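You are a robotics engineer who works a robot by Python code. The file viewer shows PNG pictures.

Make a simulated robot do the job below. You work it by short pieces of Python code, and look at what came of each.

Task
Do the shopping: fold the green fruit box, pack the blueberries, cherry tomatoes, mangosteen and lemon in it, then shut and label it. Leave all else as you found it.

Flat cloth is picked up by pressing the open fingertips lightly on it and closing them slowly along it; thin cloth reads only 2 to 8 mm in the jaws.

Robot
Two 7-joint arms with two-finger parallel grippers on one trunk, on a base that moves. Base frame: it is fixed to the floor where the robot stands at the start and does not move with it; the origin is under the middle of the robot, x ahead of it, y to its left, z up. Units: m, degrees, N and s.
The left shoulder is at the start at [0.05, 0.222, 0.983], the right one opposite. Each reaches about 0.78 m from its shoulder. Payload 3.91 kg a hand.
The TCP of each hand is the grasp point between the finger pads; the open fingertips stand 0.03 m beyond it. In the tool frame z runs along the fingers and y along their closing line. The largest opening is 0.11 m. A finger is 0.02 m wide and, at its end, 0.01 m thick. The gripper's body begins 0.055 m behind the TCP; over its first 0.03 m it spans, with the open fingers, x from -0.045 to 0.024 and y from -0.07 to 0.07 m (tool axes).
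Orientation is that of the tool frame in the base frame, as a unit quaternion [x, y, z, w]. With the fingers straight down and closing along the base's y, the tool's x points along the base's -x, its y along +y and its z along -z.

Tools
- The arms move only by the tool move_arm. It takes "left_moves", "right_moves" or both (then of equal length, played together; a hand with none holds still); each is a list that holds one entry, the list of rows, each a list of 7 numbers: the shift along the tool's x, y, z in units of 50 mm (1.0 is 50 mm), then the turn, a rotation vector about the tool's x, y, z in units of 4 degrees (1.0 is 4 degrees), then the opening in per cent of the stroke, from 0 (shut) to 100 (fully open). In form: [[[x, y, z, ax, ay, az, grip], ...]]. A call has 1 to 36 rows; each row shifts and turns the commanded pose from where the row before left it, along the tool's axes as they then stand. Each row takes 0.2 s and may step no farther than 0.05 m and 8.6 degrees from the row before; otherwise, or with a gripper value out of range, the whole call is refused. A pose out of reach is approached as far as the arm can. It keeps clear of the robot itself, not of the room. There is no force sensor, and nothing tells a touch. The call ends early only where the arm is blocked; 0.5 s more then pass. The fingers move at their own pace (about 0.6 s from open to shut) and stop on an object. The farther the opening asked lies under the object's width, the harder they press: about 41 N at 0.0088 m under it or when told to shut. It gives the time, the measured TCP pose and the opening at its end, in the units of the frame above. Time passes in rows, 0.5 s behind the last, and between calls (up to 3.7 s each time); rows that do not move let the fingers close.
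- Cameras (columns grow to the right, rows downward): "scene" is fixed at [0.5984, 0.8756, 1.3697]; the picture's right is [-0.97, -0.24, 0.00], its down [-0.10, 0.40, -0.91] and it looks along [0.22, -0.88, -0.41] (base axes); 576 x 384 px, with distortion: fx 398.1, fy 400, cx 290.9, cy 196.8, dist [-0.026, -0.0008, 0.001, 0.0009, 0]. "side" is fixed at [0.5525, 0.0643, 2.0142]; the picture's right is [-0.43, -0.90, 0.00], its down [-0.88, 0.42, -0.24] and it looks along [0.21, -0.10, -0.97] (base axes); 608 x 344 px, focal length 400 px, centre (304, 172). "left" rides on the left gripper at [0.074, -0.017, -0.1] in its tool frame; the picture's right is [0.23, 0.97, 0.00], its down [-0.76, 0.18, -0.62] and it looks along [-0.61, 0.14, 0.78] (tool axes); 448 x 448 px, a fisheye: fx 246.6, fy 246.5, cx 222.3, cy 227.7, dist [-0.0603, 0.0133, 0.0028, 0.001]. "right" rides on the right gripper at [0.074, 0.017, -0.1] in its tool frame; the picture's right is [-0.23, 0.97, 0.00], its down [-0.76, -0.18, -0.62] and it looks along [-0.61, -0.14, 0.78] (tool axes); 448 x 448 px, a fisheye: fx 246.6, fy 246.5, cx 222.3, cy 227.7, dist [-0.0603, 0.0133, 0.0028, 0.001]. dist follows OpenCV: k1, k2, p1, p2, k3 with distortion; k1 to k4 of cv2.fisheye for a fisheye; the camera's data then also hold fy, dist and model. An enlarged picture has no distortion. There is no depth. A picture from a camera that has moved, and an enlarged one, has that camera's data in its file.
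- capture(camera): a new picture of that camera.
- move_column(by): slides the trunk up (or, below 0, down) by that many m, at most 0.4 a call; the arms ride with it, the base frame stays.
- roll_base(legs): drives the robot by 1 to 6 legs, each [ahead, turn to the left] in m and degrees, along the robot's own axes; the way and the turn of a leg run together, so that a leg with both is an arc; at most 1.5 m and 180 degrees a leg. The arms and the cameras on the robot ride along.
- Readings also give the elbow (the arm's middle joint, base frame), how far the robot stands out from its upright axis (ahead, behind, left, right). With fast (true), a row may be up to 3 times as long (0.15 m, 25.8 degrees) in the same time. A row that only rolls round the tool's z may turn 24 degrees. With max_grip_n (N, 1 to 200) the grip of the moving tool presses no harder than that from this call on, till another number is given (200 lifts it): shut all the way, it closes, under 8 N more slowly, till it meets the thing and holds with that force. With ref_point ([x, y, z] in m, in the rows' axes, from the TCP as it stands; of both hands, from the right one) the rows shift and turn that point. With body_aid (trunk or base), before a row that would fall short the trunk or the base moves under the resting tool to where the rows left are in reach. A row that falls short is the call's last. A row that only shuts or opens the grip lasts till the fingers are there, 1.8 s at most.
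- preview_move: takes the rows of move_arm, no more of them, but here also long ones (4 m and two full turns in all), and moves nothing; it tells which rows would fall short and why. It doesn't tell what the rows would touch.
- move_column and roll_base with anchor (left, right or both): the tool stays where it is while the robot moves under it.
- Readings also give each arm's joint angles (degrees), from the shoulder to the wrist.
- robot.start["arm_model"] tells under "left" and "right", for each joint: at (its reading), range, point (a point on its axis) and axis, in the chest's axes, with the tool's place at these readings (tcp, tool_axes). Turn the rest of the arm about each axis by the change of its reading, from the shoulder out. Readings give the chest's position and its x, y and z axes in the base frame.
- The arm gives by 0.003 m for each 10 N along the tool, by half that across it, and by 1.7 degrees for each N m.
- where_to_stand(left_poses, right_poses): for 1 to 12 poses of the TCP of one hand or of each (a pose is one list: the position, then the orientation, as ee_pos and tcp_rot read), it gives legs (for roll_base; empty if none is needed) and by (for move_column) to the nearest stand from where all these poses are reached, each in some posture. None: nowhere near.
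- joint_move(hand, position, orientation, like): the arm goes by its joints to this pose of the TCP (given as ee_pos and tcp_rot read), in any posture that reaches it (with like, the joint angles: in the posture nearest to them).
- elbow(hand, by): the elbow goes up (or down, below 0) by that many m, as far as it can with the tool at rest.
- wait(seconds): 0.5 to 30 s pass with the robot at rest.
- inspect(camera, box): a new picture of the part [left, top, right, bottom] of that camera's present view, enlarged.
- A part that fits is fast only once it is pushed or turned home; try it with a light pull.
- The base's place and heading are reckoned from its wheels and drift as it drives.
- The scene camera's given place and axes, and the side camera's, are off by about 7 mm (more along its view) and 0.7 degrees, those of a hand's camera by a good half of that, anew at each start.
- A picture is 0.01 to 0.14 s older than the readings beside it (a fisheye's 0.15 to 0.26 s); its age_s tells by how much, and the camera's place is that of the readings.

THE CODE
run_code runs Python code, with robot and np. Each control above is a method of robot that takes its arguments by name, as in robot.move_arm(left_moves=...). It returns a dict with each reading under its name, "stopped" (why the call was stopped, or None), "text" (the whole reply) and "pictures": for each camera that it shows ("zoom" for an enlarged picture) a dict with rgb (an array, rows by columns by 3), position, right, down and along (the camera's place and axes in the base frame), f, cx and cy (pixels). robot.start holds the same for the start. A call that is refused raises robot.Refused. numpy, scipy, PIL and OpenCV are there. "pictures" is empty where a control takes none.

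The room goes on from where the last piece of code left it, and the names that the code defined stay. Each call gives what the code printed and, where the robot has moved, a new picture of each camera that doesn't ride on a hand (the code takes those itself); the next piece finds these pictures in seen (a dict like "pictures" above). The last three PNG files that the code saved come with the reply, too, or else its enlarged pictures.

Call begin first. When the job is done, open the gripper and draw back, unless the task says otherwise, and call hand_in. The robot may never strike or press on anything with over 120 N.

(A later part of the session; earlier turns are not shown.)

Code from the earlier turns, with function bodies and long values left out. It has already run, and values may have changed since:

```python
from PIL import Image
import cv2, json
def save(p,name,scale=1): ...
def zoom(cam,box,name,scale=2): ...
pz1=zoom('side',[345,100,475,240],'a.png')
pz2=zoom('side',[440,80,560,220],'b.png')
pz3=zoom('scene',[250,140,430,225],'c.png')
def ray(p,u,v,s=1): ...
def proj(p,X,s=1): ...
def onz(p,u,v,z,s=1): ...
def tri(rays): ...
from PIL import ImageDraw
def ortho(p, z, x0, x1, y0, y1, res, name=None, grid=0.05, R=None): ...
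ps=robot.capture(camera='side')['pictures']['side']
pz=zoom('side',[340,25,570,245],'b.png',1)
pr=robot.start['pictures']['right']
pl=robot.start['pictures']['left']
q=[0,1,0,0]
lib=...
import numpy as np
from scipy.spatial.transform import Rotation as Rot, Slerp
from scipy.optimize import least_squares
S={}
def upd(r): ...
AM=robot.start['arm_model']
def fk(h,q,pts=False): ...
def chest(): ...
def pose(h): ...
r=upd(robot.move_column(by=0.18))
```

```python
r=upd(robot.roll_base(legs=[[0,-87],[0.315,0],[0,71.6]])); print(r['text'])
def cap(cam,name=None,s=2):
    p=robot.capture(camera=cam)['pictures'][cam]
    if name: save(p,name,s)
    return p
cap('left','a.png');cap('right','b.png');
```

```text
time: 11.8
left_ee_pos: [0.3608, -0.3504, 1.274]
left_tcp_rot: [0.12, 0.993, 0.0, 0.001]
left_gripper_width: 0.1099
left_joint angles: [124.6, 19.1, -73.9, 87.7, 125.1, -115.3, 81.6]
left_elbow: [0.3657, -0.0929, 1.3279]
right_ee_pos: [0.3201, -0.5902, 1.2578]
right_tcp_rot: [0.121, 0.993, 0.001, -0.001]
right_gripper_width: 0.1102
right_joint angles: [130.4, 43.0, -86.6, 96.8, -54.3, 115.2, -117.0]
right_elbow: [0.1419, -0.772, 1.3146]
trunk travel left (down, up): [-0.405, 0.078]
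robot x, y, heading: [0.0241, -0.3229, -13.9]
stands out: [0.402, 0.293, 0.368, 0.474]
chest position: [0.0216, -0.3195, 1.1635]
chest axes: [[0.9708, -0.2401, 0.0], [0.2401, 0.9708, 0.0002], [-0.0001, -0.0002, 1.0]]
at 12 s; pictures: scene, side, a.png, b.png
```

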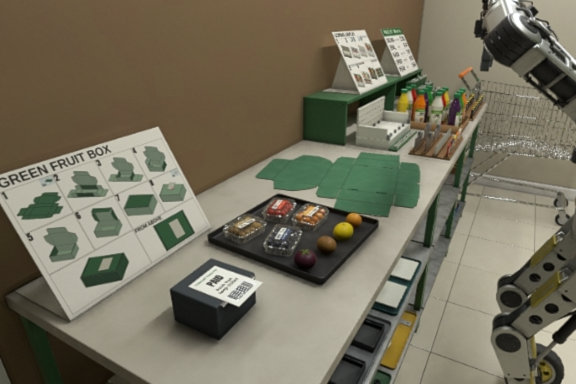

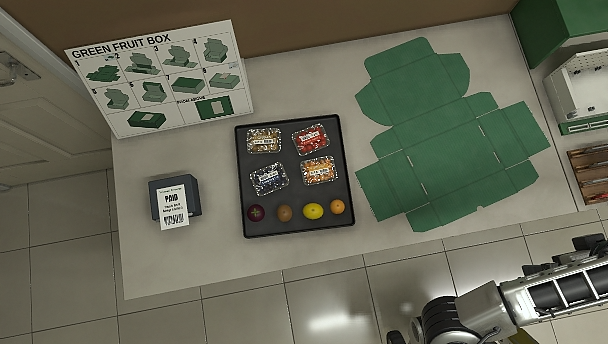

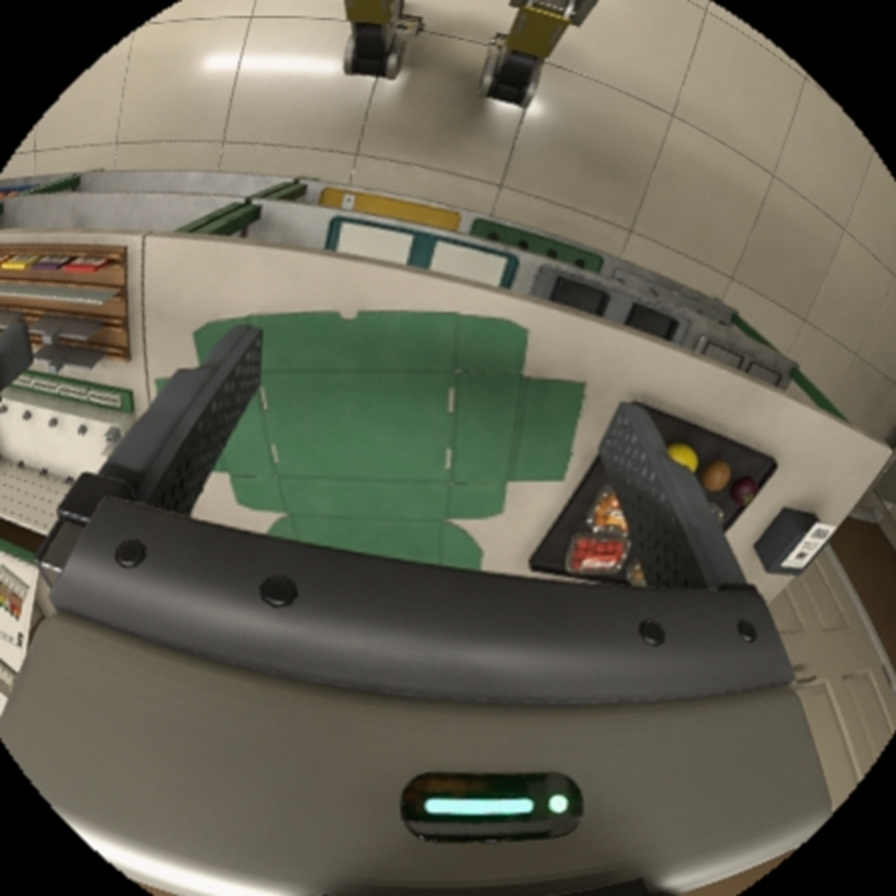

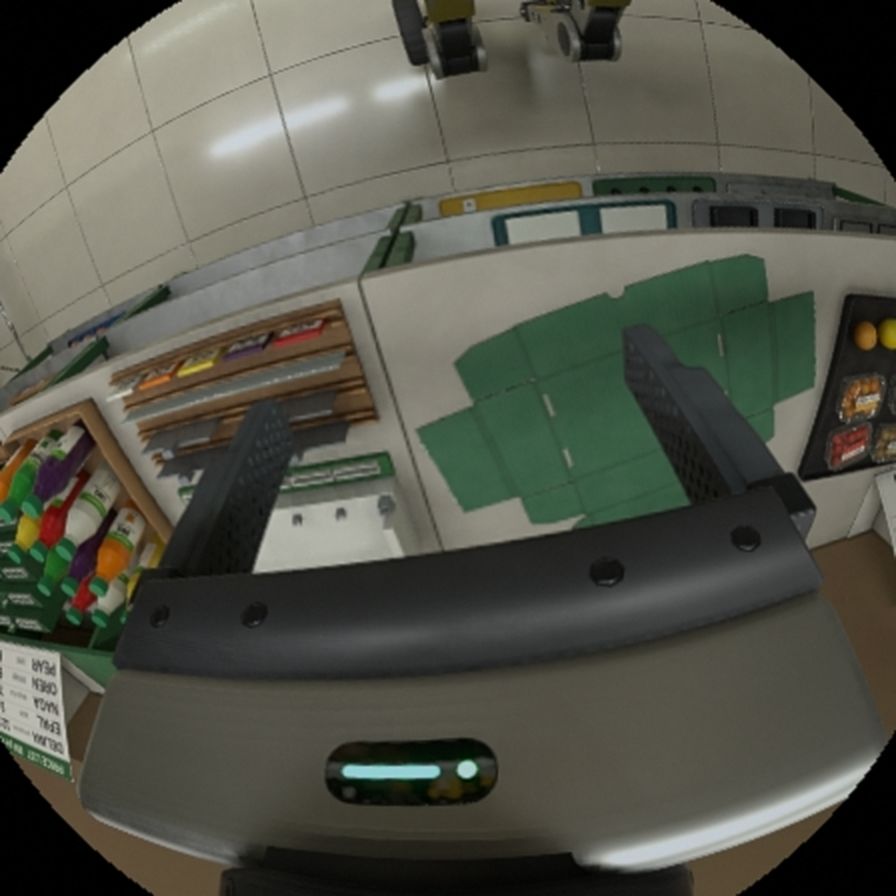

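```python
r=upd(robot.roll_base(legs=[[0.12,-1.3]])); print(r['text'])
lib2 = r'''
def Rz(a): return Rot.from_euler('z',a,degrees=True).as_matrix()
def Rax(ax,a):
    ax=np.array(ax,float); return Rot.from_rotvec(ax/np.linalg.norm(ax)*np.radians(a)).as_matrix()
def nrm(v):
    v=np.array(v,float); return v/np.linalg.norm(v)
def ori(z,x=None,y=None):
    z=nrm(z)
    if x is not None:
        x=np.array(x,float); x=nrm(x-z*(x@z)); y=np.cross(z,x)
    else:
        y=np.array(y,float); y=nrm(y-z*(y@z)); x=np.cross(y,z)
    return np.stack([x,y,z],1)
def jac(h,q):
    m=AM[h]; R=np.eye(3); t=np.zeros(3); P=[];A=[]
    for i in range(7):
        a=np.array(m['axis'][i]); a=a/np.linalg.norm(a); p=np.array(m['point'][i])
        P.append(R@p+t); A.append(R@a)
        th=np.radians(q[i]-m['at'][i]); K=np.array([[0,-a[2],a[1]],[a[2],0,-a[0]],[-a[1],a[0],0]])
        Ri=np.eye(3)+np.sin(th)*K+(1-np.cos(th))*K@K
        t=t+R@(p-Ri@p); R=R@Ri
    T=R@np.array(m['tcp'])+t; Rt=R@np.array(m['tool_axes']).T
    P=np.array(P);A=np.array(A)
    J=np.vstack([np.cross(A,T-P).T,A.T])
    return T,Rt,J,P
def ik(h,p,R,q0,dz=0,it=80,center=0.05):
    c,Rc=chest(); c=c+[0,0,dz]
    p=Rc.T@(np.array(p)-c); R=Rc.T@R
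    rg=np.array(AM[h]['range']); lo,hi=rg[:,0]+1,rg[:,1]-1; mid=(lo+hi)/2; half=(hi-lo)/2
    q=np.clip(np.array(q0,float),lo,hi); W=np.array([1,1,1,.25,.25,.25])
    for k in range(it):
        T,Rt,J,P=jac(h,q)
        e=np.r_[p-T,Rot.from_matrix(R@Rt.T).as_rotvec()]*W; Jw=J*W[:,None]
        act=np.ones(7)
        for _ in range(3):
            Ja=Jw*act; Jp=Ja.T@np.linalg.inv(Ja@Ja.T+1e-4*np.eye(6))
            g=-center*((q-mid)/half)**3*(k<it-15)
            dq=Jp@e+(np.diag(act)-Jp@Ja)@g
            bad=((q<=lo)&(dq<0))|((q>=hi)&(dq>0))
            if not bad.any(): break
            act[bad]=0
        n=np.abs(dq).max()
        if n>0.3: dq*=0.3/n
        q=np.clip(q+np.degrees(dq),lo,hi)
    T,Rt,J,P=jac(h,q)
    err=np.linalg.norm(p-T)+0.25*np.linalg.norm(Rot.from_matrix(R@Rt.T).as_rotvec())
    return q,err,float(np.min(np.minimum(q-rg[:,0],rg[:,1]-q))),P@Rc.T+c
def iks(h,p,R,n=14,dz=0,seed=0):
    rng=np.random.default_rng(seed); rg=np.array(AM[h]['range']); out=[]
    for i in range(n):
        q0=S[h+'_joint angles'] if i==0 else rng.uniform(rg[:,0]*0.8,rg[:,1]*0.8)
        q,e,m,P=ik(h,p,R,q0,dz)
        if e<0.002 and not any(np.abs(q-o[0]).max()<25 for o in out): out.append((q,m,P[3]))
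    return sorted(out,key=lambda o:-o[1])
'''
exec(lib2)
HD=S['robot x, y, heading'][2]
F=np.array([np.cos(np.radians(HD)),np.sin(np.radians(HD)),0]); Lf=np.cross([0,0,1],F)
for h,p in(('left',[0.62,-0.40,0.87]),('right',[0.6,-0.6,0.87])):
  for yaw in(0,90,180,-90):
    R=Rz(HD+yaw)@np.diag([-1,1,-1.])
    print(h,yaw,[(np.round(q).astype(int).tolist(),round(m)) for q,m,e in iks(h,p,R)][:3])
```

```text
time: 13.3
left_ee_pos: [0.4756, -0.3888, 1.2747]
left_tcp_rot: [0.133, 0.991, 0.0, 0.0]
left_gripper_width: 0.1099
left_joint angles: [124.6, 19.1, -73.9, 87.7, 125.1, -115.3, 81.6]
left_elbow: [0.489, -0.1316, 1.3309]
right_ee_pos: [0.4295, -0.6273, 1.2574]
right_tcp_rot: [0.132, 0.991, 0.001, 0.0]
right_gripper_width: 0.1102
right_joint angles: [130.4, 43.0, -86.6, 96.8, -54.3, 115.2, -117.0]
right_elbow: [0.2426, -0.8043, 1.3113]
trunk travel left (down, up): [-0.405, 0.078]
robot x, y, heading: [0.1314, -0.35, -15.3]
stands out: [0.402, 0.293, 0.368, 0.474]
chest position: [0.1365, -0.3506, 1.1621]
chest axes: [[0.9649, -0.2627, -0.0006], [0.2627, 0.9649, 0.0001], [0.0006, -0.0003, 1.0]]
left 0 [([81, 23, -96, 83, -98, 80, -118], 35), ([76, 23, -89, 83, 78, -84, 61], 31)]
left 90 [([79, 23, -93, 83, -100, 81, -29], 34), ([77, 23, -90, 83, 78, -84, 151], 21)]
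left 180 [([76, 23, -89, 83, -102, 84, 61], 31)]
left -90 [([75, 23, -88, 83, 77, -85, -29], 30), ([69, 22, -79, 83, -110, 90, 149], 23)]
right 0 [([88, 24, -106, 76, 92, -73, 53], 41), ([84, 25, -100, 76, -92, 76, -127], 39), ([39, -21, 8, 76, -23, -114, -2], 1)]
right 90 [([69, 24, -77, 76, -109, 90, 140], 25), ([59, 20, -59, 76, 57, -99, -45], 16), ([39, -21, 8, 76, -23, -114, -92], 1)]
right 180 [([92, 23, -113, 76, -83, 69, 52], 34), ([76, 25, -87, 76, -102, 84, 52], 31), ([40, -22, 9, 76, 155, 114, -3], 1)]
right -90 [([85, 24, -102, 76, -91, 75, -37], 40), ([39, -21, 8, 76, -23, -114, 88], 1), ([40, -22, 9, 76, 155, 114, -93], 1)]
at 13 s; pictures: scene, side
```

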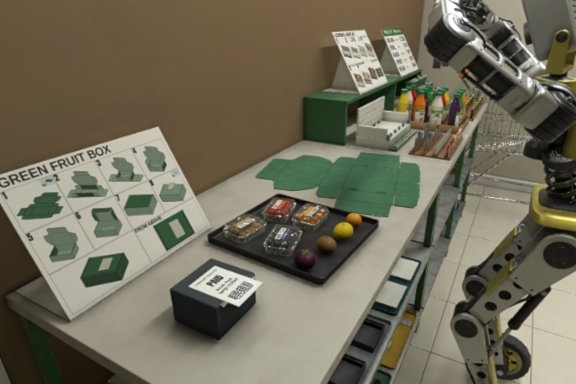

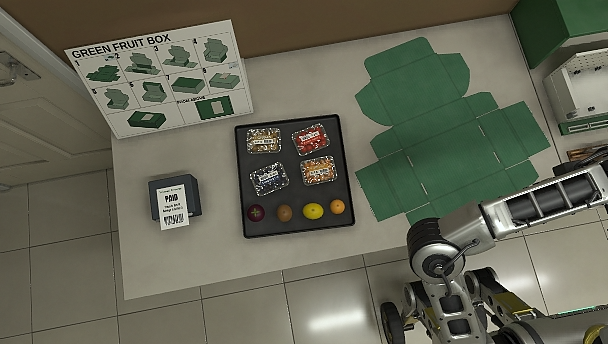

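```python
lib3 = r'''
CMD={}; GR={'left':100.,'right':100.}
def sync(h=None):
    for k in ([h] if h else ['left','right']): CMD[k]=pose(k)
def interp(a,b,n):
    rv=Rot.from_matrix(a[1].T@b[1]).as_rotvec()
    return [(a[0]+(b[0]-a[0])*t,a[1]@Rot.from_rotvec(rv*t).as_matrix()) for t in np.arange(1,n+1)/n]
def nsteps(a,b,step,astep):
    ang=np.degrees(np.linalg.norm(Rot.from_matrix(a[1].T@b[1]).as_rotvec()))
    return max(1,int(np.ceil(np.linalg.norm(b[0]-a[0])/step-1e-6)),int(np.ceil(ang/astep-1e-6)))
def mkrows(start,seq):
    rows=[];p,R=start
    for p2,R2,g in seq:
        rows.append([float(x) for x in np.r_[R.T@(p2-p)/0.05,np.degrees(Rot.from_matrix(R.T@R2).as_rotvec())/4,g]]); p,R=p2,R2
    return rows
def expand(W,step,astep):
    # W: {hand:[(p,R,g),...]} equal length; None parts keep the last
    cur={h:(CMD[h][0],CMD[h][1],GR[h]) for h in W}; seq={h:[] for h in W}
    N=max(len(v) for v in W.values())
    for i in range(N):
        tg={}
        for h in W:
            w=W[h][i] if i<len(W[h]) and W[h][i] is not None else (None,None,None)
            w=tuple(w)+(None,)*(3-len(w))
            tg[h]=(cur[h][0] if w[0] is None else np.array(w[0],float),cur[h][1] if w[1] is None else w[1],cur[h][2] if w[2] is None else float(w[2]))
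        n=max(nsteps(cur[h],tg[h],step,astep) for h in W)
        for h in W:
            for j,(p,R) in enumerate(interp(cur[h],tg[h],n)):
                seq[h].append((p,R,cur[h][2]+(tg[h][2]-cur[h][2])*(j+1)/n))
            cur[h]=tg[h]
    return seq
def dev(h):
    p,R=pose(h); return (p-CMD[h][0])*1000,np.degrees(Rot.from_matrix(R@CMD[h][1].T).as_rotvec())
def status(hs=('left','right')):
    for h in hs:
        d,a=dev(h)
        print(h,'p',np.round(pose(h)[0],4),'dev mm',np.round(d,1),'deg',np.round(a,1),'w',S[h+'_gripper_width'],'q',np.round(S[h+'_joint angles']).astype(int))
class Stop(Exception): pass
def go(L=None,R=None,step=0.03,astep=7,quiet=False,soft=False,**kw):
    W={}
    if L is not None: W['left']=L
    if R is not None: W['right']=R
    seq=expand(W,step,astep); N=len(next(iter(seq.values())))
    nch=int(np.ceil(N/36)); ch=int(np.ceil(N/nch))
    for i in range(0,N,ch):
        args={h+'_moves':[mkrows(CMD[h],seq[h][i:i+ch])] for h in W}
        r=upd(robot.move_arm(**args,**kw)); S['last']=r
        for h in W:
            e=seq[h][min(i+ch,N)-1]; CMD[h]=(e[0],e[1]); GR[h]=e[2]
        if r['stopped']:
            print('STOPPED:',r['stopped']); status(list(W))
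            for h in W: sync(h)
            if soft: return False
            raise Stop(r['stopped'])
    if not quiet: status(list(W))
    return True
def pv(L=None,R=None,step=0.03,astep=7):
    W={}
    if L is not None: W['left']=L
    if R is not None: W['right']=R
    seq=expand(W,step,astep); N=len(next(iter(seq.values())))
    if N>36:
        idx=np.unique(np.round(np.linspace(0,N-1,36)).astype(int)); seq={h:[seq[h][i] for i in idx] for h in W}
    r=robot.preview_move(**{h+'_moves':[mkrows(CMD[h],seq[h])] for h in W}); print('PV',r['text'][:600]); return r
def jm(h,p,R,like=None):
    kw={} if like is None else {'like':[float(x) for x in like]}
    r=upd(robot.joint_move(hand=h,position=[float(x) for x in p],orientation=[float(x) for x in Rot.from_matrix(R).as_quat()],**kw))
    if r['stopped']: print('STOPPED',r['stopped']); sync(h); raise Stop(r['stopped'])
    CMD[h]=(np.array(p,float),R); status([h]); return r
D0=np.diag([-1,1,-1.])
Z=np.array([0,0,1.])
'''
exec(lib3); sync()
def RD(yaw=0,pitch=0,roll=0):
    # fingers down, yaw against robot heading; pitch>0 points fingers ahead; roll>0 points fingers left
    return Rz(HD)@Rax([0,1,0],-pitch)@Rax([1,0,0],roll)@Rz(yaw)@D0
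CAL=[]
def shot(h):
    p=cap(h); CAL.append((h,p,pose(h))); return p
pv(L=[([0.58,-0.33,1.08],RD(0,-15))],R=[([0.53,-0.62,1.08],RD(0,-15))])
go(L=[([0.58,-0.33,1.08],RD(0,-15))],R=[([0.53,-0.62,1.08],RD(0,-15))])
print(S['last']['text'], S['last']['pictures'].keys())
save(shot('left'),'a.png',2);save(shot('right'),'b.png',2)
```

```text
PV every row is in reach
left p [ 0.5801 -0.3312  1.077 ] dev mm [ 0.1 -1.2 -3. ] deg [-0.1  0.1  0. ] w 0.1099 q [ 108   33  -96   90  118 -101   58]
right p [ 0.5296 -0.6212  1.0794] dev mm [-0.4 -1.2 -0.6] deg [-0.  -0.2  0.2] w 0.1102 q [ 112   32 -104   83  -60  100 -130]
time: 15.4
left_ee_pos: [0.5801, -0.3312, 1.077]
left_tcp_rot: [0.132, 0.983, 0.016, -0.13]
left_gripper_width: 0.1099
left_joint angles: [107.5, 32.7, -96.4, 90.0, 117.6, -101.1, 58.5]
left_elbow: [0.5212, -0.0783, 1.2415]
right_ee_pos: [0.5296, -0.6212, 1.0794]
right_tcp_rot: [0.13, 0.983, 0.017, -0.128]
right_gripper_width: 0.1102
right_joint angles: [111.5, 31.8, -103.6, 83.0, -60.4, 100.0, -130.0]
right_elbow: [0.3273, -0.7763, 1.252]
left joints allow a turn about the tool's z of: [230.0, -130.0]
right joints allow a turn about the tool's z of: [320.0, -40.0]
trunk travel left (down, up): [-0.405, 0.078]
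robot x, y, heading: [0.1319, -0.3501, -15.3]
stands out: [0.554, 0.293, 0.431, 0.432]
chest position: [0.1362, -0.3506, 1.1624]
chest axes: [[0.9649, -0.2628, 0.0003], [0.2628, 0.9649, 0.0002], [-0.0004, -0.0001, 1.0]] dict_keys([])
at 15 s; pictures: scene, side, a.png, b.png
```

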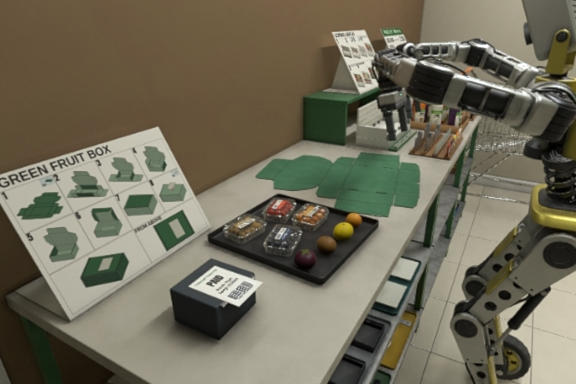

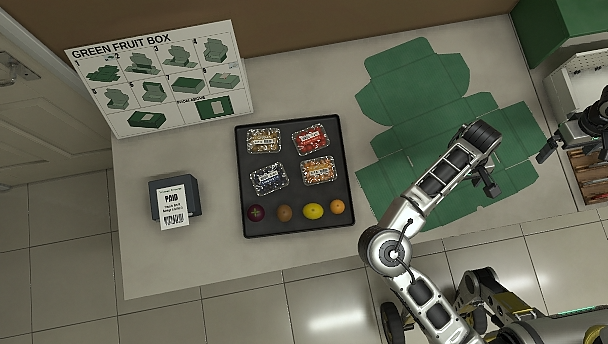

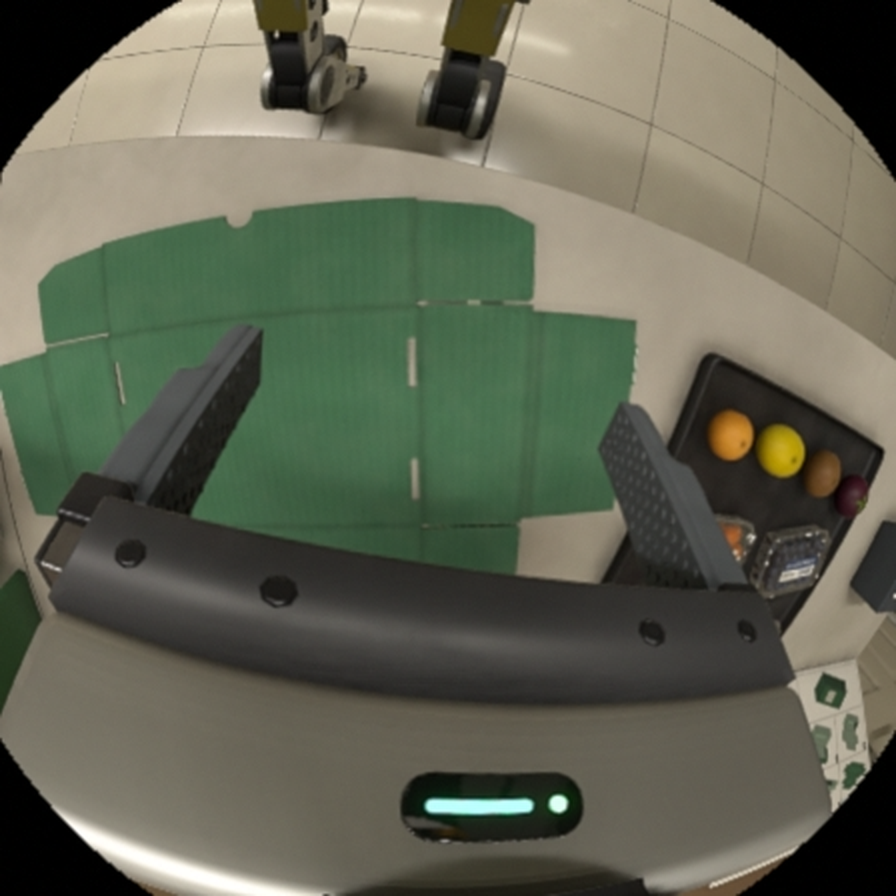

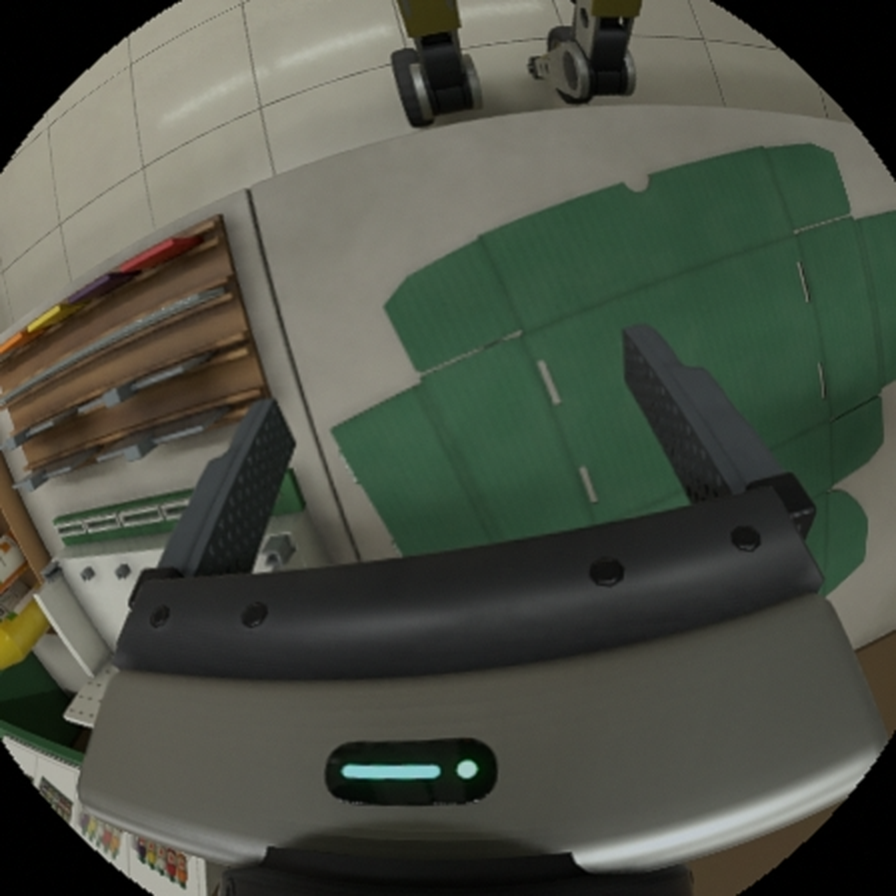

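```python
O=np.array([0.1319,-0.3501,0])
def P(u,v,z): return O+F*u+Lf*v+Z*z
def toW(p):
    d=np.array(p)-O; return np.array([d@F,d@Lf,d[2]]) if d.ndim==1 else np.stack([d@F,d@Lf,d[:,2]],1)
print(toW(CMD['left'][0]),toW(CMD['right'][0]))
go(L=[(P(0.42,0.22,1.10),RD(0,0))],R=[(P(0.42,-0.16,1.12),RD(0,0))])
shot('left');shot('right')
q=np.array(S['right_joint angles']); like=q.copy(); like[4]+=180; like[5]*=-1; like[6]+=180
try:
    r=jm('right',P(0.42,-0.16,1.12),RD(0,0),like); print(r['text'])
except Exception as e: print(repr(e))
```

```text
[0.4269 0.1376 1.08  ] [ 0.4552 -0.1553  1.08  ]
left p [ 0.5951 -0.2496  1.0996] dev mm [ 0.  -0.9 -0.4] deg [-0.  -0.2  0. ] w 0.1099 q [113  51 -96 106 107 -98  55]
right p [ 0.4952 -0.6151  1.1191] dev mm [ 0.4  0.2 -0.9] deg [ 0.1 -0.4  0.1] w 0.1102 q [ 121   41 -102  103  -66   93 -120]
right p [ 0.4944 -0.6162  1.1203] dev mm [-0.4 -0.9  0.3] deg [-0.2 -0.1  0.1] w 0.1102 q [ 120   41 -100  102  114  -95   60]
time: 21.2
left_ee_pos: [0.5951, -0.2498, 1.0993]
left_tcp_rot: [0.134, 0.991, 0.001, 0.001]
left_gripper_width: 0.1099
left_joint angles: [114.3, 50.6, -96.8, 105.5, 107.8, -97.6, 55.1]
left_elbow: [0.4826, 0.0122, 1.2449]
right_ee_pos: [0.4944, -0.6162, 1.1203]
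right_tcp_rot: [0.132, 0.991, -0.002, 0.001]
right_gripper_width: 0.1102
right_joint angles: [119.6, 40.9, -100.0, 102.4, 113.5, -94.8, 60.5]
right_elbow: [0.2821, -0.806, 1.2785]
trunk travel left (down, up): [-0.405, 0.078]
robot x, y, heading: [0.1319, -0.3501, -15.3]
stands out: [0.463, 0.293, 0.504, 0.467]
chest position: [0.137, -0.3491, 1.1636]
chest axes: [[0.9649, -0.2628, 0.0], [0.2628, 0.9649, 0.0], [0.0, 0.0, 1.0]]
at 21 s; pictures: scene, side
```

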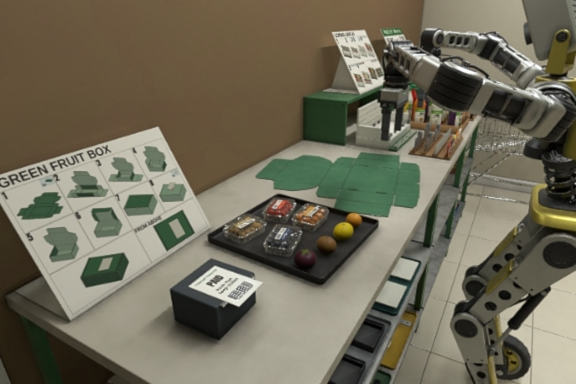

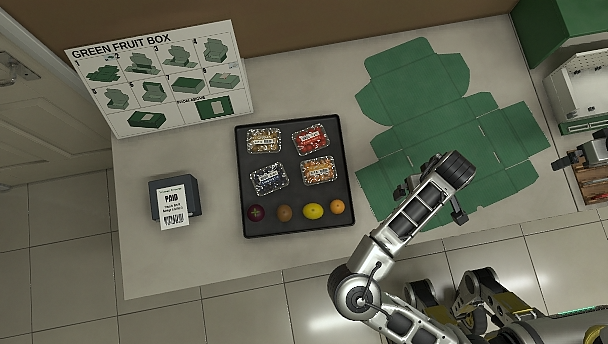

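```python
views=[(0.45,0.05,1.05,0,0),(0.52,0.05,0.99,-60,0),(0.50,0.02,1.02,-120,0),(0.45,0.0,0.98,-180,0),(0.50,0.0,0.98,-90,0),(0.52,0.02,0.97,0,-20),(0.48,0.03,1.0,60,0),(0.44,0.08,0.96,0,10)]
go(R=[(P(0.36,-0.30,1.14),RD(0,0))],quiet=True)
for u,v,z,yaw,pit in views:
    go(L=[(P(u,v,z),RD(yaw,pit))]); robot.wait(seconds=0.5); shot('left')
go(L=[(P(0.36,0.30,1.14),RD(0,0))],quiet=True)
for u,v,z,yaw,pit in views:
    go(R=[(P(u,-v,z),RD(-yaw,pit))]); robot.wait(seconds=0.5); shot('right')
go(R=[(P(0.36,-0.30,1.14),RD(0,0))],quiet=True)
def sheet(ims,n,name):
    h,w=ims[0].shape[:2]; m=int(np.ceil(len(ims)/n)); A=np.zeros((m*h,n*w,3),np.uint8)
    for i,im in enumerate(ims): A[i//n*h:(i//n+1)*h,i%n*w:(i%n+1)*w]=im
    Image.fromarray(A).save(name)
sheet([cv2.resize(c[1]['rgb'],(280,280)) for c in CAL],5,'a.png')
```

```text
left p [ 0.5775 -0.4219  1.0491] dev mm [-1.6 -1.3 -0.9] deg [ 0.2 -0.   0.1] w 0.1099 q [107  21 -98  91 106 -88  69]
left p [ 0.6469 -0.4409  0.9886] dev mm [ 0.2 -1.8 -1.4] deg [ 0.1 -0.1 -0.1] w 0.1099 q [ 96  14 -97  72  97 -87  -3]
left p [ 0.6188 -0.4639  1.0192] dev mm [-0.7 -1.2 -0.8] deg [-0.2 -0.2  0.2] w 0.1099 q [ 99  12 -94  74  99 -90 -58]
left p [ 0.5656 -0.4696  0.978 ] dev mm [-0.4 -0.8 -2. ] deg [-0.  -0.3 -0.3] w 0.1099 q [  93   13  -94   86   93  -87 -107]
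left p [ 0.6153 -0.4824  0.9795] dev mm [ 1.1 -0.4 -0.5] deg [-0.2 -0.1  0. ] w 0.1099 q [ 96   8 -97  72  97 -86 -27]
left p [ 0.6379 -0.4675  0.9688] dev mm [-0.8  0.5 -1.2] deg [ 0.2 -0.  -0. ] w 0.1099 q [  91   -3  -99   37  111 -101   40]
left p [ 0.6019 -0.4479  0.9988] dev mm [-0.9 -0.1 -1.2] deg [-0.2  0.2  0.2] w 0.1099 q [ 104   14 -104   82  105  -81  125]
left p [ 0.5781 -0.3906  0.9601] dev mm [ 0.7 -1.6  0.1] deg [0.2 0.1 0.1] w 0.1099 q [ 103   27 -109  106   88  -73   79]
right p [ 0.5542 -0.5166  1.0505] dev mm [1.4 0.5 0.5] deg [-0.2  0.   0.1] w 0.1102 q [ 109   21 -100   91  108  -87   68]
right p [ 0.6212 -0.5355  0.9892] dev mm [ 0.9  0.  -0.8] deg [ 0.3 -0.   0.1] w 0.1102 q [  98   15 -100   72  100  -85   -4]
right p [ 0.6098 -0.5013  1.0197] dev mm [ 0.9  0.  -0.3] deg [0.2 0.1 0.3] w 0.1102 q [100  12 -96  74 101 -89 -59]
right p [ 0.5669 -0.4686  0.9791] dev mm [ 0.9  0.2 -0.9] deg [-0.1 -0.1  0.2] w 0.1102 q [  95   13  -96   86   95  -86 -107]
right p [ 0.6147 -0.4819  0.9795] dev mm [ 0.5  0.1 -0.5] deg [0.1 0.2 0.2] w 0.1102 q [ 95   9 -97  72  97 -86 -28]
right p [ 0.6286 -0.5058  0.9689] dev mm [ 0.4  0.8 -1.1] deg [-0.2  0.  -0.2] w 0.1102 q [  91   -3  -99   37  110 -101   41]
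right p [ 0.5869 -0.5062  1.0004] dev mm [-0.1 -0.5  0.4] deg [-0.  -0.4 -0.2] w 0.1102 q [ 105   15 -107   83  106  -79  125]
right p [ 0.5354 -0.5452  0.9612] dev mm [ 0.2 -1.8  1.2] deg [-0.   0.2  0.2] w 0.1102 q [ 105   28 -111  107   88  -71   79]
at 74 s; pictures: scene, side, a.png
```

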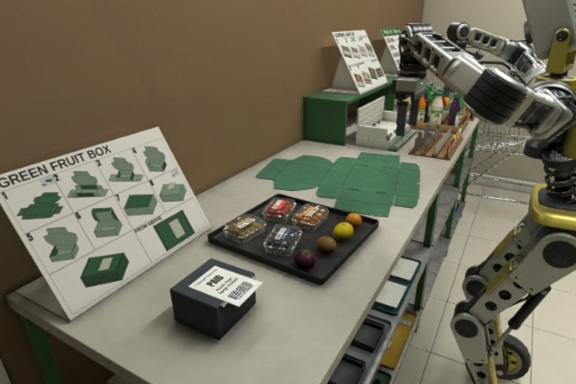

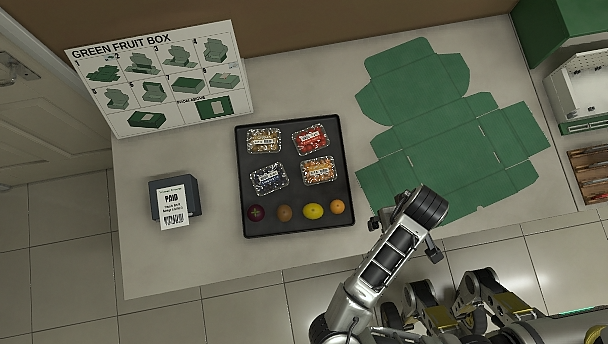

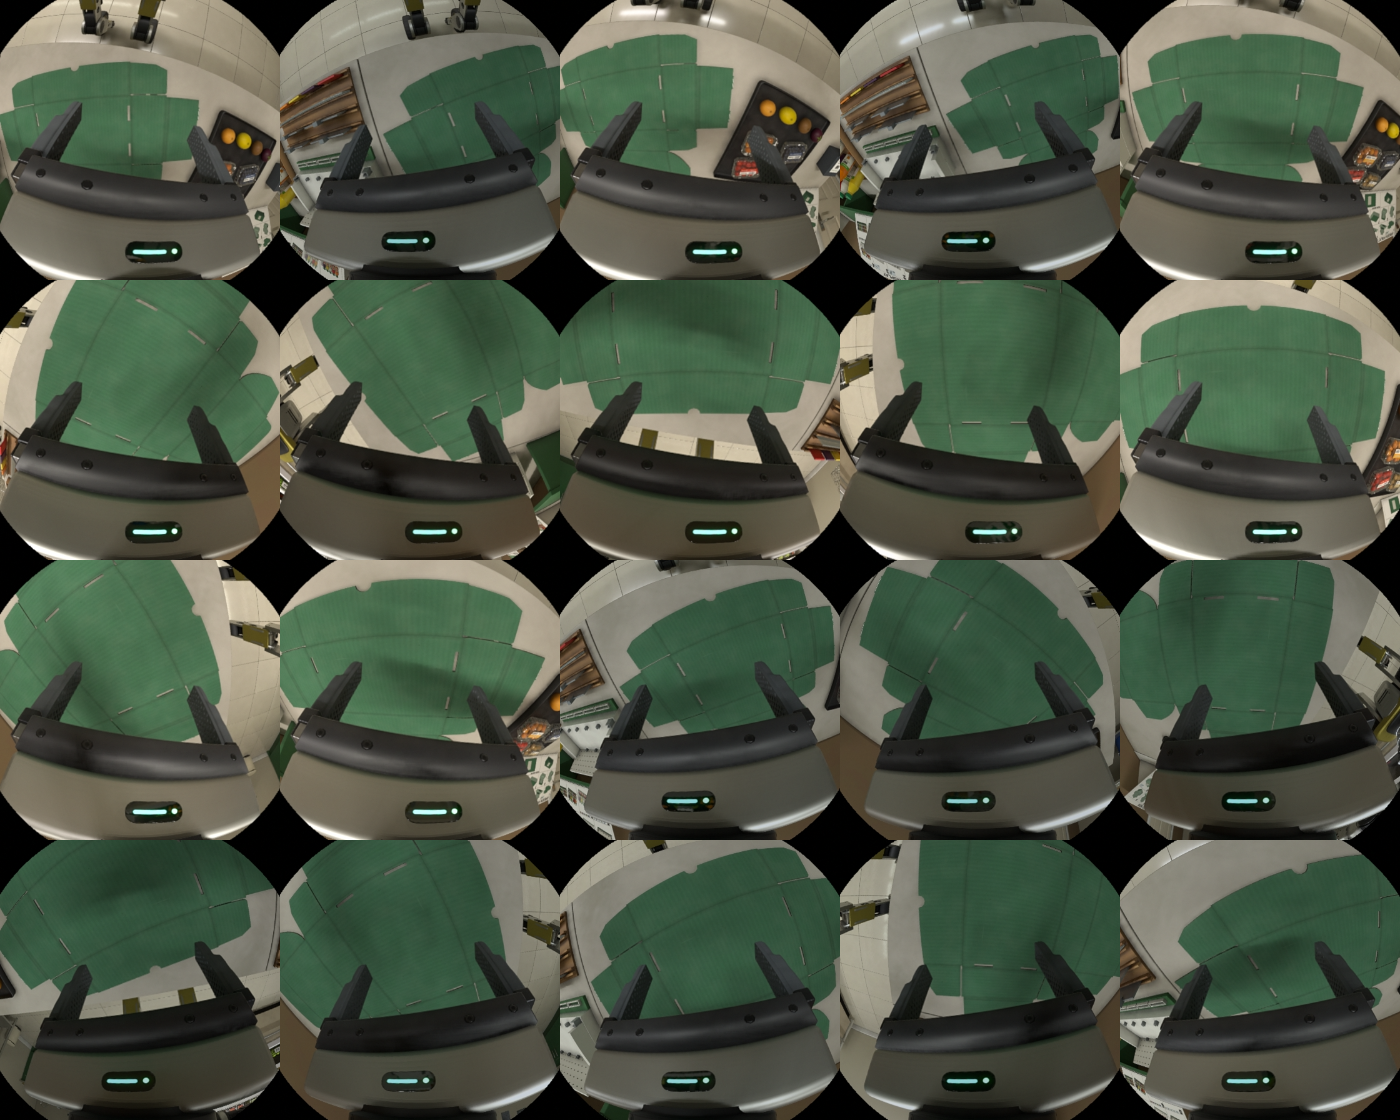

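```python
c0=np.mean([onz(pz1,570,243,.838,2),onz(pz1,703,505,.838,2),onz(pz2,572,185,.838,2),onz(pz2,713,437,.838,2)],0); print(c0)
def bf(c,ang): 
    R=Rz(ang); return lambda Pn: np.stack([Pn[:,0],Pn[:,1],0*Pn[:,0]],1)@R.T+np.array([c[0],c[1],0])+Pn*[0,0,1]
ortho(pz1,0.838,-0.19,0.2,0.0,0.32,0.0004,'a.png',0.02,R=bf(c0,-2.5))
pz4=zoom('side',[345,30,480,130],'b.png')
ortho(pz4,0.838,0.14,0.44,-0.21,0.21,0.0004,'b.png',0.02,R=bf(c0,-2.5));
```

```text
[ 0.6487 -0.4884  0.838 ]
at 74 s; pictures: a.png, b.png
```

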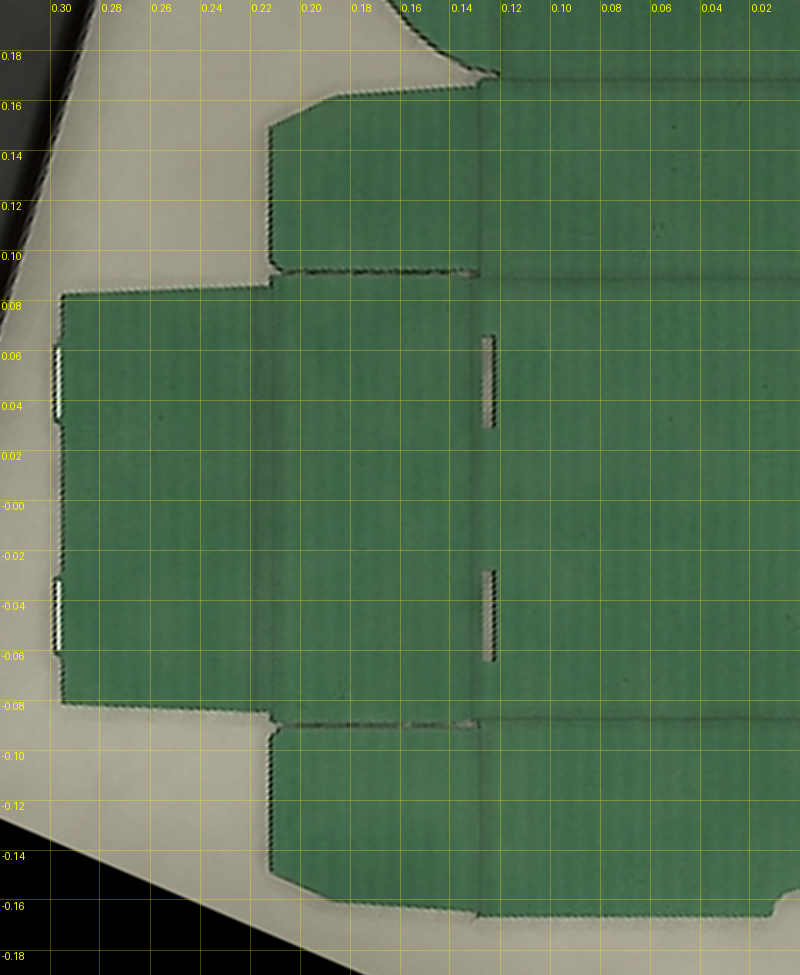

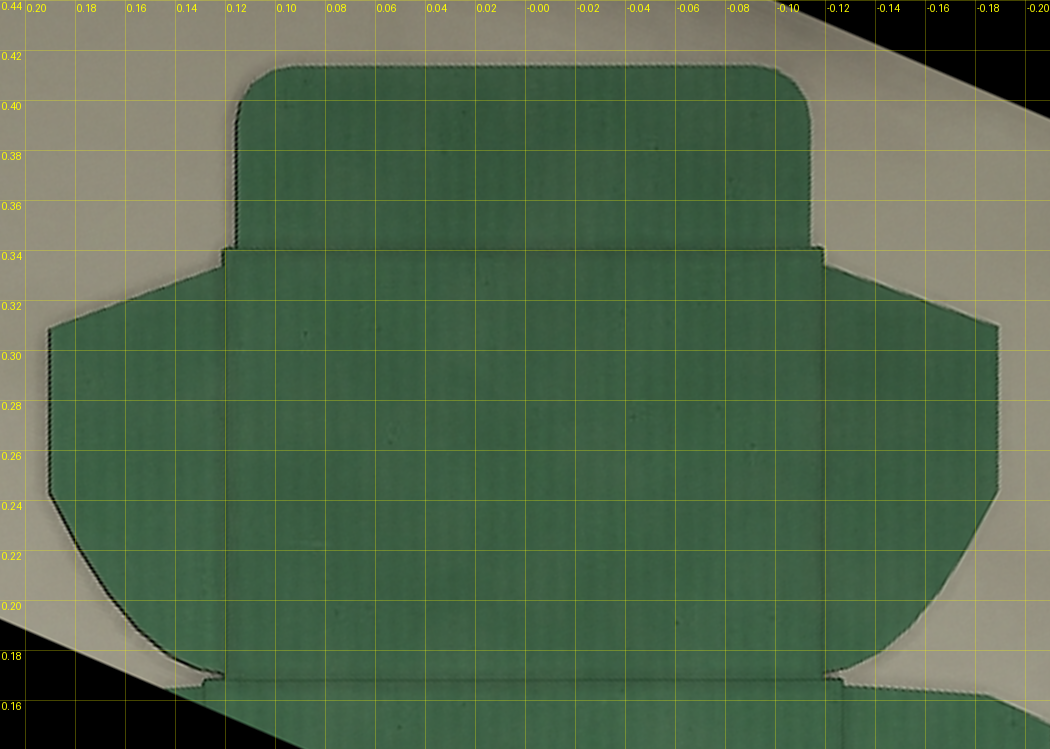

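```python
half=[(-0.167,0.011),(-0.167,0.128),(-0.165,0.129),(-0.161,0.187),(-0.149,0.212),(-0.087,0.212),(-0.0855,0.213),(-0.082,0.295),(0.082,0.295),(0.0855,0.213),(0.087,0.212),(0.149,0.212),(0.161,0.187),(0.165,0.129),(0.171,0.127),(0.178,0.143),(0.19,0.157),(0.205,0.169),(0.224,0.181),(0.243,0.1895),(0.309,0.1895),(0.3335,0.120),(0.340,0.120),(0.340,0.1148),(0.392,0.1148),(0.403,0.111),(0.411,0.103),(0.4135,0.093)]
POLY=np.array(half+[(a,-b) for a,b in half[::-1]])
def edgepts():
    pts=[];nr=[]
    for i in range(len(POLY)-1):
        a,b=POLY[i],POLY[i+1];L=np.linalg.norm(b-a)
        if L<0.02: continue
        t=(b-a)/L;n=np.array([-t[1],t[0]])
        for s in np.arange(0.006,L-0.005,0.008):
            q=a+t*s
            if abs(q[1])>0.29 and 0.026<abs(q[0])<0.066: continue
            if abs(abs(q[1])-0.212)<0.002 and abs(q[0])<0.1: continue
            pts.append(q);nr.append(n)
    return np.array(pts),np.array(nr)
EP,EN=edgepts()
print(EP[0],EN[0])
def corr(p,c):
    # c: shift(3), rotvec(3) in camera axes
    Rc=np.stack([p['right'],p['down'],p['along']],1); u,_,vt=np.linalg.svd(Rc); Rc=u@vt
    q=dict(p); q['position']=np.array(p['position'])+Rc@c[:3]; R2=Rc@Rot.from_rotvec(c[3:]).as_matrix()
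    q['right'],q['down'],q['along']=R2.T; return q
def green(im):
    im=im.astype(np.float32); return (im[...,1]-0.5*(im[...,0]+im[...,2]))/(im.sum(2)/3+10)
def b2w(x,ab):
    R=Rz(x[2])[:2,:2]; w=(ab*x[4])@R.T+x[:2]; return np.c_[w,np.full(len(ab),x[3])]
def bil(im,uv): return cv2.remap(im,uv[...,0].astype(np.float32),uv[...,1].astype(np.float32),cv2.INTER_LINEAR,borderValue=0)
def detect(p,x,rng):
    s=np.linspace(-rng,rng,41); AB=(EP[:,None]+s[None,:,None]*EN[:,None]).reshape(-1,2)
    W=b2w(x,AB); uv=proj(p,W).reshape(len(EP),41,2)
    im=p['rgb'].astype(np.float32); H,Wd=im.shape[:2]
    g=bil(green(p['rgb']),uv); r=bil(np.ascontiguousarray(im[...,0]),uv)
    out=[]
    for i in range(len(EP)):
        if uv[i].min()<3 or uv[i,:,0].max()>Wd-4 or uv[i,:,1].max()>H-4: continue
        if (W[i*41]-p['position'])@p['along']<0.02: continue
        if g[i,:4].mean()<0.25 or abs(g[i,-4:].mean())>0.12 or r[i,-4:].min()<1.5*r[i,:4].mean() or r[i,-4:].min()<75: continue
        th=(r[i,:4].mean()+r[i,-4:].mean())/2; k=np.nonzero(r[i]<th)[0]
        if len(k)==0: continue
        k=k.max()
        if k>=37 or k<4: continue
        f=(th-r[i,k])/(r[i,k+1]-r[i,k]); out.append((i,uv[i,k]+f*(uv[i,k+1]-uv[i,k])))
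    return np.array([o[0] for o in out],int),np.array([o[1] for o in out]).reshape(-1,2)
IM=[(h,p) for h,p,_ in CAL]+[('side',pz),('side',pz1),('side',pz2),('side',pz4),('scene',pz3)]
ci={'left':0,'right':1,'side':2,'scene':3}
def unpack(v): return v[:5],v[5:29].reshape(4,6)
v=np.r_[c0[0],c0[1],-2.5,0.838,1,np.zeros(24)]
def resid(v,obs,prior=True):
    x,C=unpack(v);out=[]
    for (h,p),(idx,uv) in zip(IM,obs):
        if len(idx)==0: continue
        q=corr(p,C[ci[h]]); n=EN[idx]; t=np.c_[n[:,1],-n[:,0]]
        Wp=b2w(x,EP[idx]); Wn=b2w(x,EP[idx]+n*0.001)-Wp
        facing=((q['position']-Wp)*Wn).sum(1)>0
        Wp[facing,2]-=0.002
        a=proj(q,Wp); b=proj(q,Wp+(b2w(x,EP[idx]+t*0.001)-b2w(x,EP[idx]))); d=b-a; d/=np.linalg.norm(d,axis=1)[:,None]
        e=uv-a; out.append((e[:,0]*d[:,1]-e[:,1]*d[:,0]))
    if not prior: return out
    pr=np.r_[(C[:2,:3]/0.004).ravel(),(C[:2,3:]/0.007).ravel(),(C[2:,:3]/0.012).ravel(),(C[2:,3:]/0.014).ravel()]
    return np.r_[np.concatenate(out),pr*2]
for rng in(0.03,0.02,0.012,0.008,0.006):
    x,C=unpack(v); obs=[detect(corr(p,C[ci[h]]),x,rng*(2 if h=='scene' else 1)) for h,p in IM]
    v=least_squares(resid,v,args=(obs,),loss='soft_l1',f_scale=1.0,x_scale=np.r_[.01,.01,1,.01,.01,np.full(24,.01)]).x
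    print(rng,v[:5],[len(o[0]) for o in obs])
print(unpack(v)[1]); print([round(float(np.sqrt(np.mean(o**2))),2) for o in resid(v,obs,False)])
```

```text
[-0.167  0.017] [-1.  0.]
0.03 [ 0.6494 -0.4657 -2.3508  0.8522  0.9845] [92, 71, 113, 112, 91, 78, 75, 51, 51, 68, 35, 32, 92, 68, 47, 47, 44, 63, 52, 39, 202, 86, 83, 79, 97]
0.02 [ 0.6492 -0.4654 -2.3896  0.8519  0.984 ] [94, 108, 117, 144, 111, 81, 87, 63, 50, 97, 51, 76, 126, 90, 68, 65, 58, 82, 49, 64, 213, 98, 93, 82, 140]
0.012 [ 0.6492 -0.4654 -2.393   0.852   0.9836] [96, 108, 118, 148, 114, 88, 95, 65, 54, 95, 57, 82, 127, 99, 74, 69, 60, 96, 50, 71, 214, 106, 105, 85, 202]
0.008 [ 0.6492 -0.4654 -2.3861  0.852   0.9834] [94, 116, 121, 149, 119, 88, 99, 65, 57, 95, 60, 83, 128, 106, 79, 73, 62, 101, 52, 75, 216, 109, 113, 87, 206]
0.006 [ 0.6492 -0.4654 -2.3614  0.8521  0.9833] [87, 116, 121, 148, 123, 73, 101, 66, 58, 95, 52, 75, 128, 109, 80, 73, 63, 103, 54, 77, 216, 111, 115, 87, 209]
[[ 0.0005 -0.      0.004   0.0117  0.0042  0.0008]
 [-0.0011  0.     -0.001   0.0036  0.0043 -0.0041]
 [-0.0129  0.0084  0.0056  0.0016  0.0004 -0.0019]
 [ 0.0125  0.0027 -0.006   0.0061 -0.0217 -0.0029]]
[0.58, 0.47, 0.81, 0.43, 0.32, 0.5, 0.52, 0.87, 0.31, 0.28, 0.36, 0.7, 0.27, 0.27, 0.57, 0.67, 0.27, 0.3, 0.3, 0.57, 0.27, 0.26, 0.26, 0.36, 0.19]
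at 74 s; pictures: none, as the robot has not moved
```

```python
xB,CC=unpack(v); CC={k:CC[i].copy() for k,i in ci.items()}; SC=xB[4]; ZT=0.852
def cap(cam,name=None,s=2):
    p=corr(robot.capture(camera=cam)['pictures'][cam],CC[cam]); p['cam']=cam
    if name: save(p,name,s)
    return p
def zoom(cam,box,name=None,scale=1.5):
    p=corr(robot.inspect(camera=cam,box=[int(round(b)) for b in box])['pictures']['zoom'],CC[cam]); p['cam']=cam
    if name: save(p,name,scale)
    return p
FIX={k:corr(robot.start['pictures'][k],CC[k]) for k in('scene','side')}
def look(cam,X,half,name=None,scale=1.5):
    p=FIX[cam]; uv=proj(p,X)[0]; r=half*p['f']/((np.array(X)-p['position'])@p['along']); H,W=p['rgb'].shape[:2]
    ry=r; rx=r*W/H; uv[0]=np.clip(uv[0],rx,W-rx); uv[1]=np.clip(uv[1],ry,H-ry)
    return zoom(cam,[uv[0]-rx,uv[1]-ry,uv[0]+rx,uv[1]+ry],name,scale)
BX={'c':np.array([xB[0],xB[1]]),'ang':xB[2]}
def B(a,b,z=0): return np.r_[BX['c'],ZT]+Rz(BX['ang'])@np.array([a,b,z])
def Bd(a,b,z=0): return Rz(BX['ang'])@np.array([a,b,z],float)
def toB(p): return (np.array(p)-np.r_[BX['c'],ZT])@Rz(BX['ang'])
print('blank centre in robot frame',toW(B(0,0)))
for uv in [(125,298),(579,211),(511,13),(250,58)]: print(toW(onz(FIX['side'],*uv,0.85)))
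for uv in [(243,238),(356,223),(339,113),(234,125)]: print('tray',toW(onz(FIX['side'],*uv,0.87)))
go(L=[(B(0.0,0.05,0.12),RD(0,0),0),(B(0.0,0.05,0.045),RD(0,0),0)])
look('scene',B(0,0.05,0.12),0.17,'a.png',2);cap('left','b.png',1.5);
```

```text
blank centre in robot frame [0.5294 0.0253 0.852 ]
[0.3067 1.0234 0.85  ]
[ 0.3122 -0.2927  0.85  ]
[ 0.979  -0.2955  0.85  ]
[0.9706 0.5754 0.85  ]
tray [0.4085 0.6767 0.87  ]
tray [0.3927 0.3554 0.87  ]
tray [0.7278 0.3363 0.87  ]
tray [0.7466 0.6549 0.87  ]
left p [ 0.6515 -0.4157  0.8963] dev mm [ 0.2 -0.2 -0.7] deg [0. 0. 0.] w 0.0 q [  91   16 -109   73   97  -73   56]
at 77 s; pictures: scene, side, a.png, b.png
```

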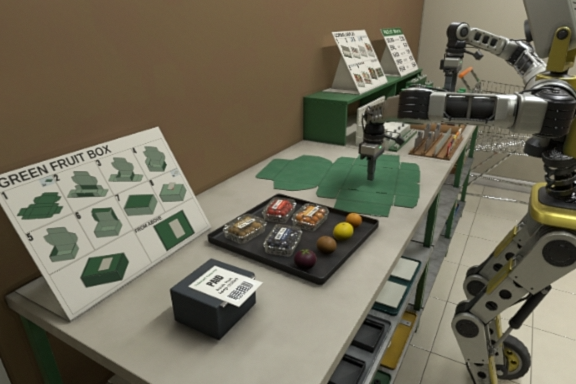

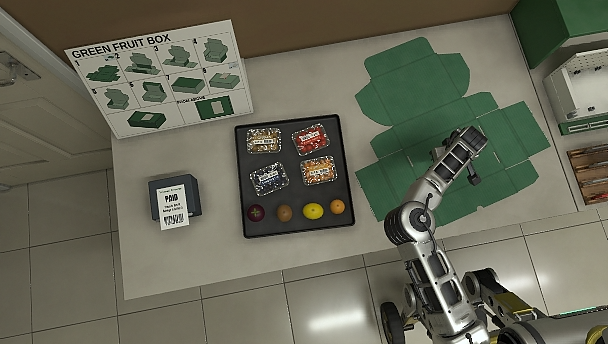

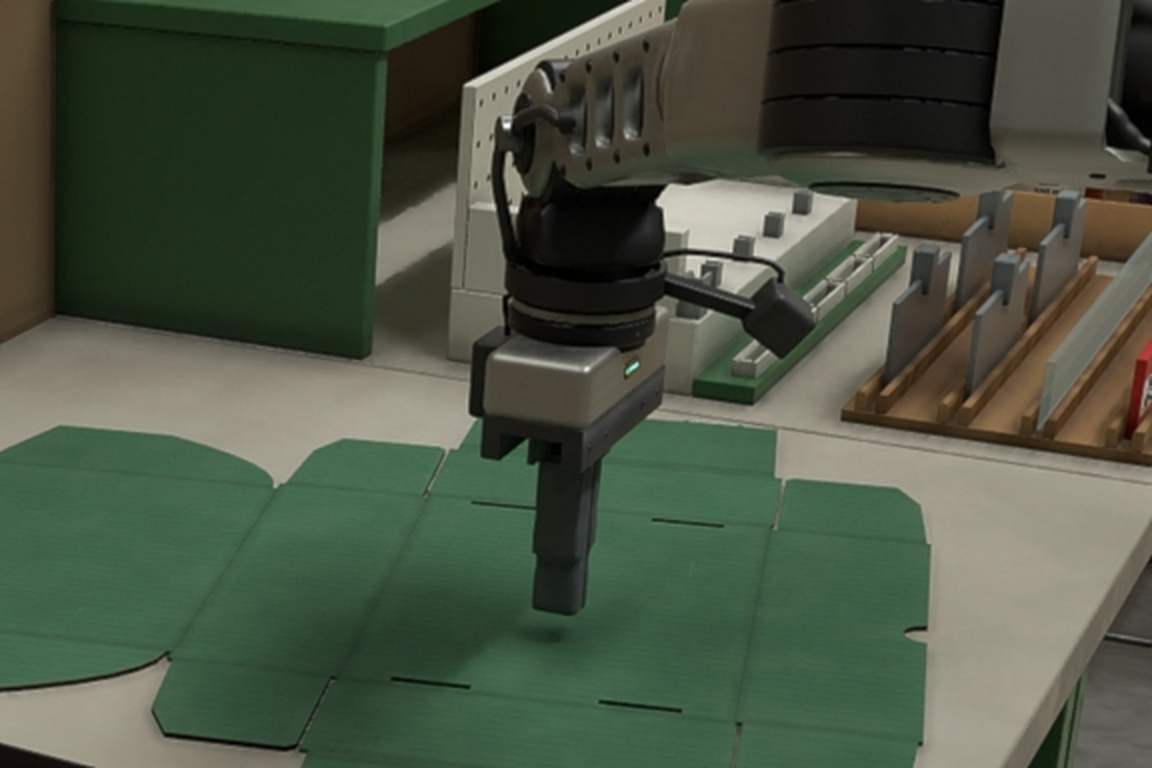

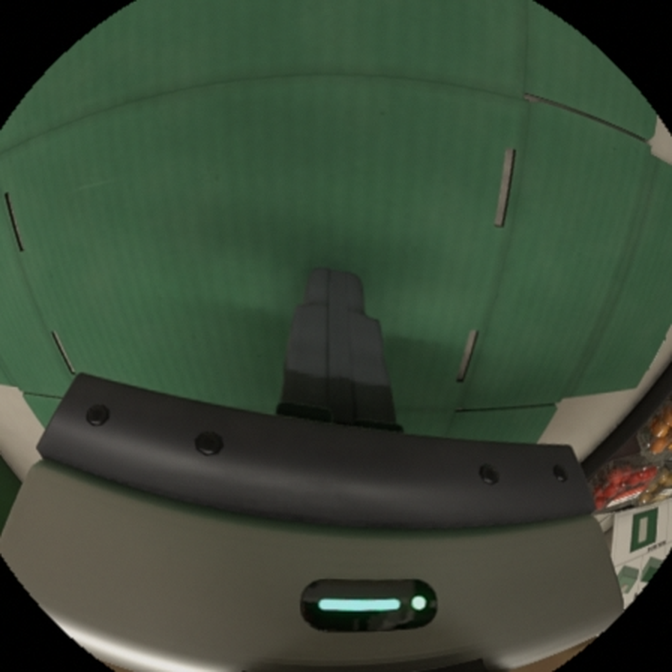

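```python
for z in [0.035,0.033,0.031,0.030,0.029,0.028,0.027,0.026]:
    go(L=[(B(0.0,0.05,z),)],quiet=True); d,a=dev('left'); print(z,np.round(d,1),np.round(a,1),S['chest position'])
go(L=[(B(0.0,0.05,0.04),)])
look('scene',B(0,0.05,0.02),0.06,'a.png',1.5);
```

```text
0.035 [ 0.3  2.2 -0.8] [0.  0.  0.2] [0.1364, -0.3508, 1.1646]
0.033 [-0.5  1.8 -1.4] [-0.  -0.1  0. ] [0.1363, -0.3507, 1.1646]
0.031 [ 0.5 -0.6  0.6] [-0.  -0.2  0. ] [0.1362, -0.3507, 1.1646]
0.03 [ 0.6 -0.6  1.6] [-0.  -0.1  0. ] [0.1354, -0.3493, 1.1654]
0.029 [ 0.6 -0.5  2.6] [-0.  -0.1  0. ] [0.1356, -0.3493, 1.1653]
0.028 [ 0.6 -0.5  3.5] [-0.  -0.1  0. ] [0.1352, -0.3491, 1.1654]
0.027 [ 0.6 -0.5  4.5] [-0.  -0.1  0. ] [0.1353, -0.3492, 1.1653]
0.026 [ 0.6 -0.5  5.5] [-0.1 -0.1  0. ] [0.1349, -0.349, 1.1654]
left p [ 0.6514 -0.4153  0.8912] dev mm [ 0.1  0.2 -0.8] deg [-0.  -0.1  0. ] w 0.0 q [  91   17 -108   73   96  -73   56]
at 82 s; pictures: scene, side, a.png
```

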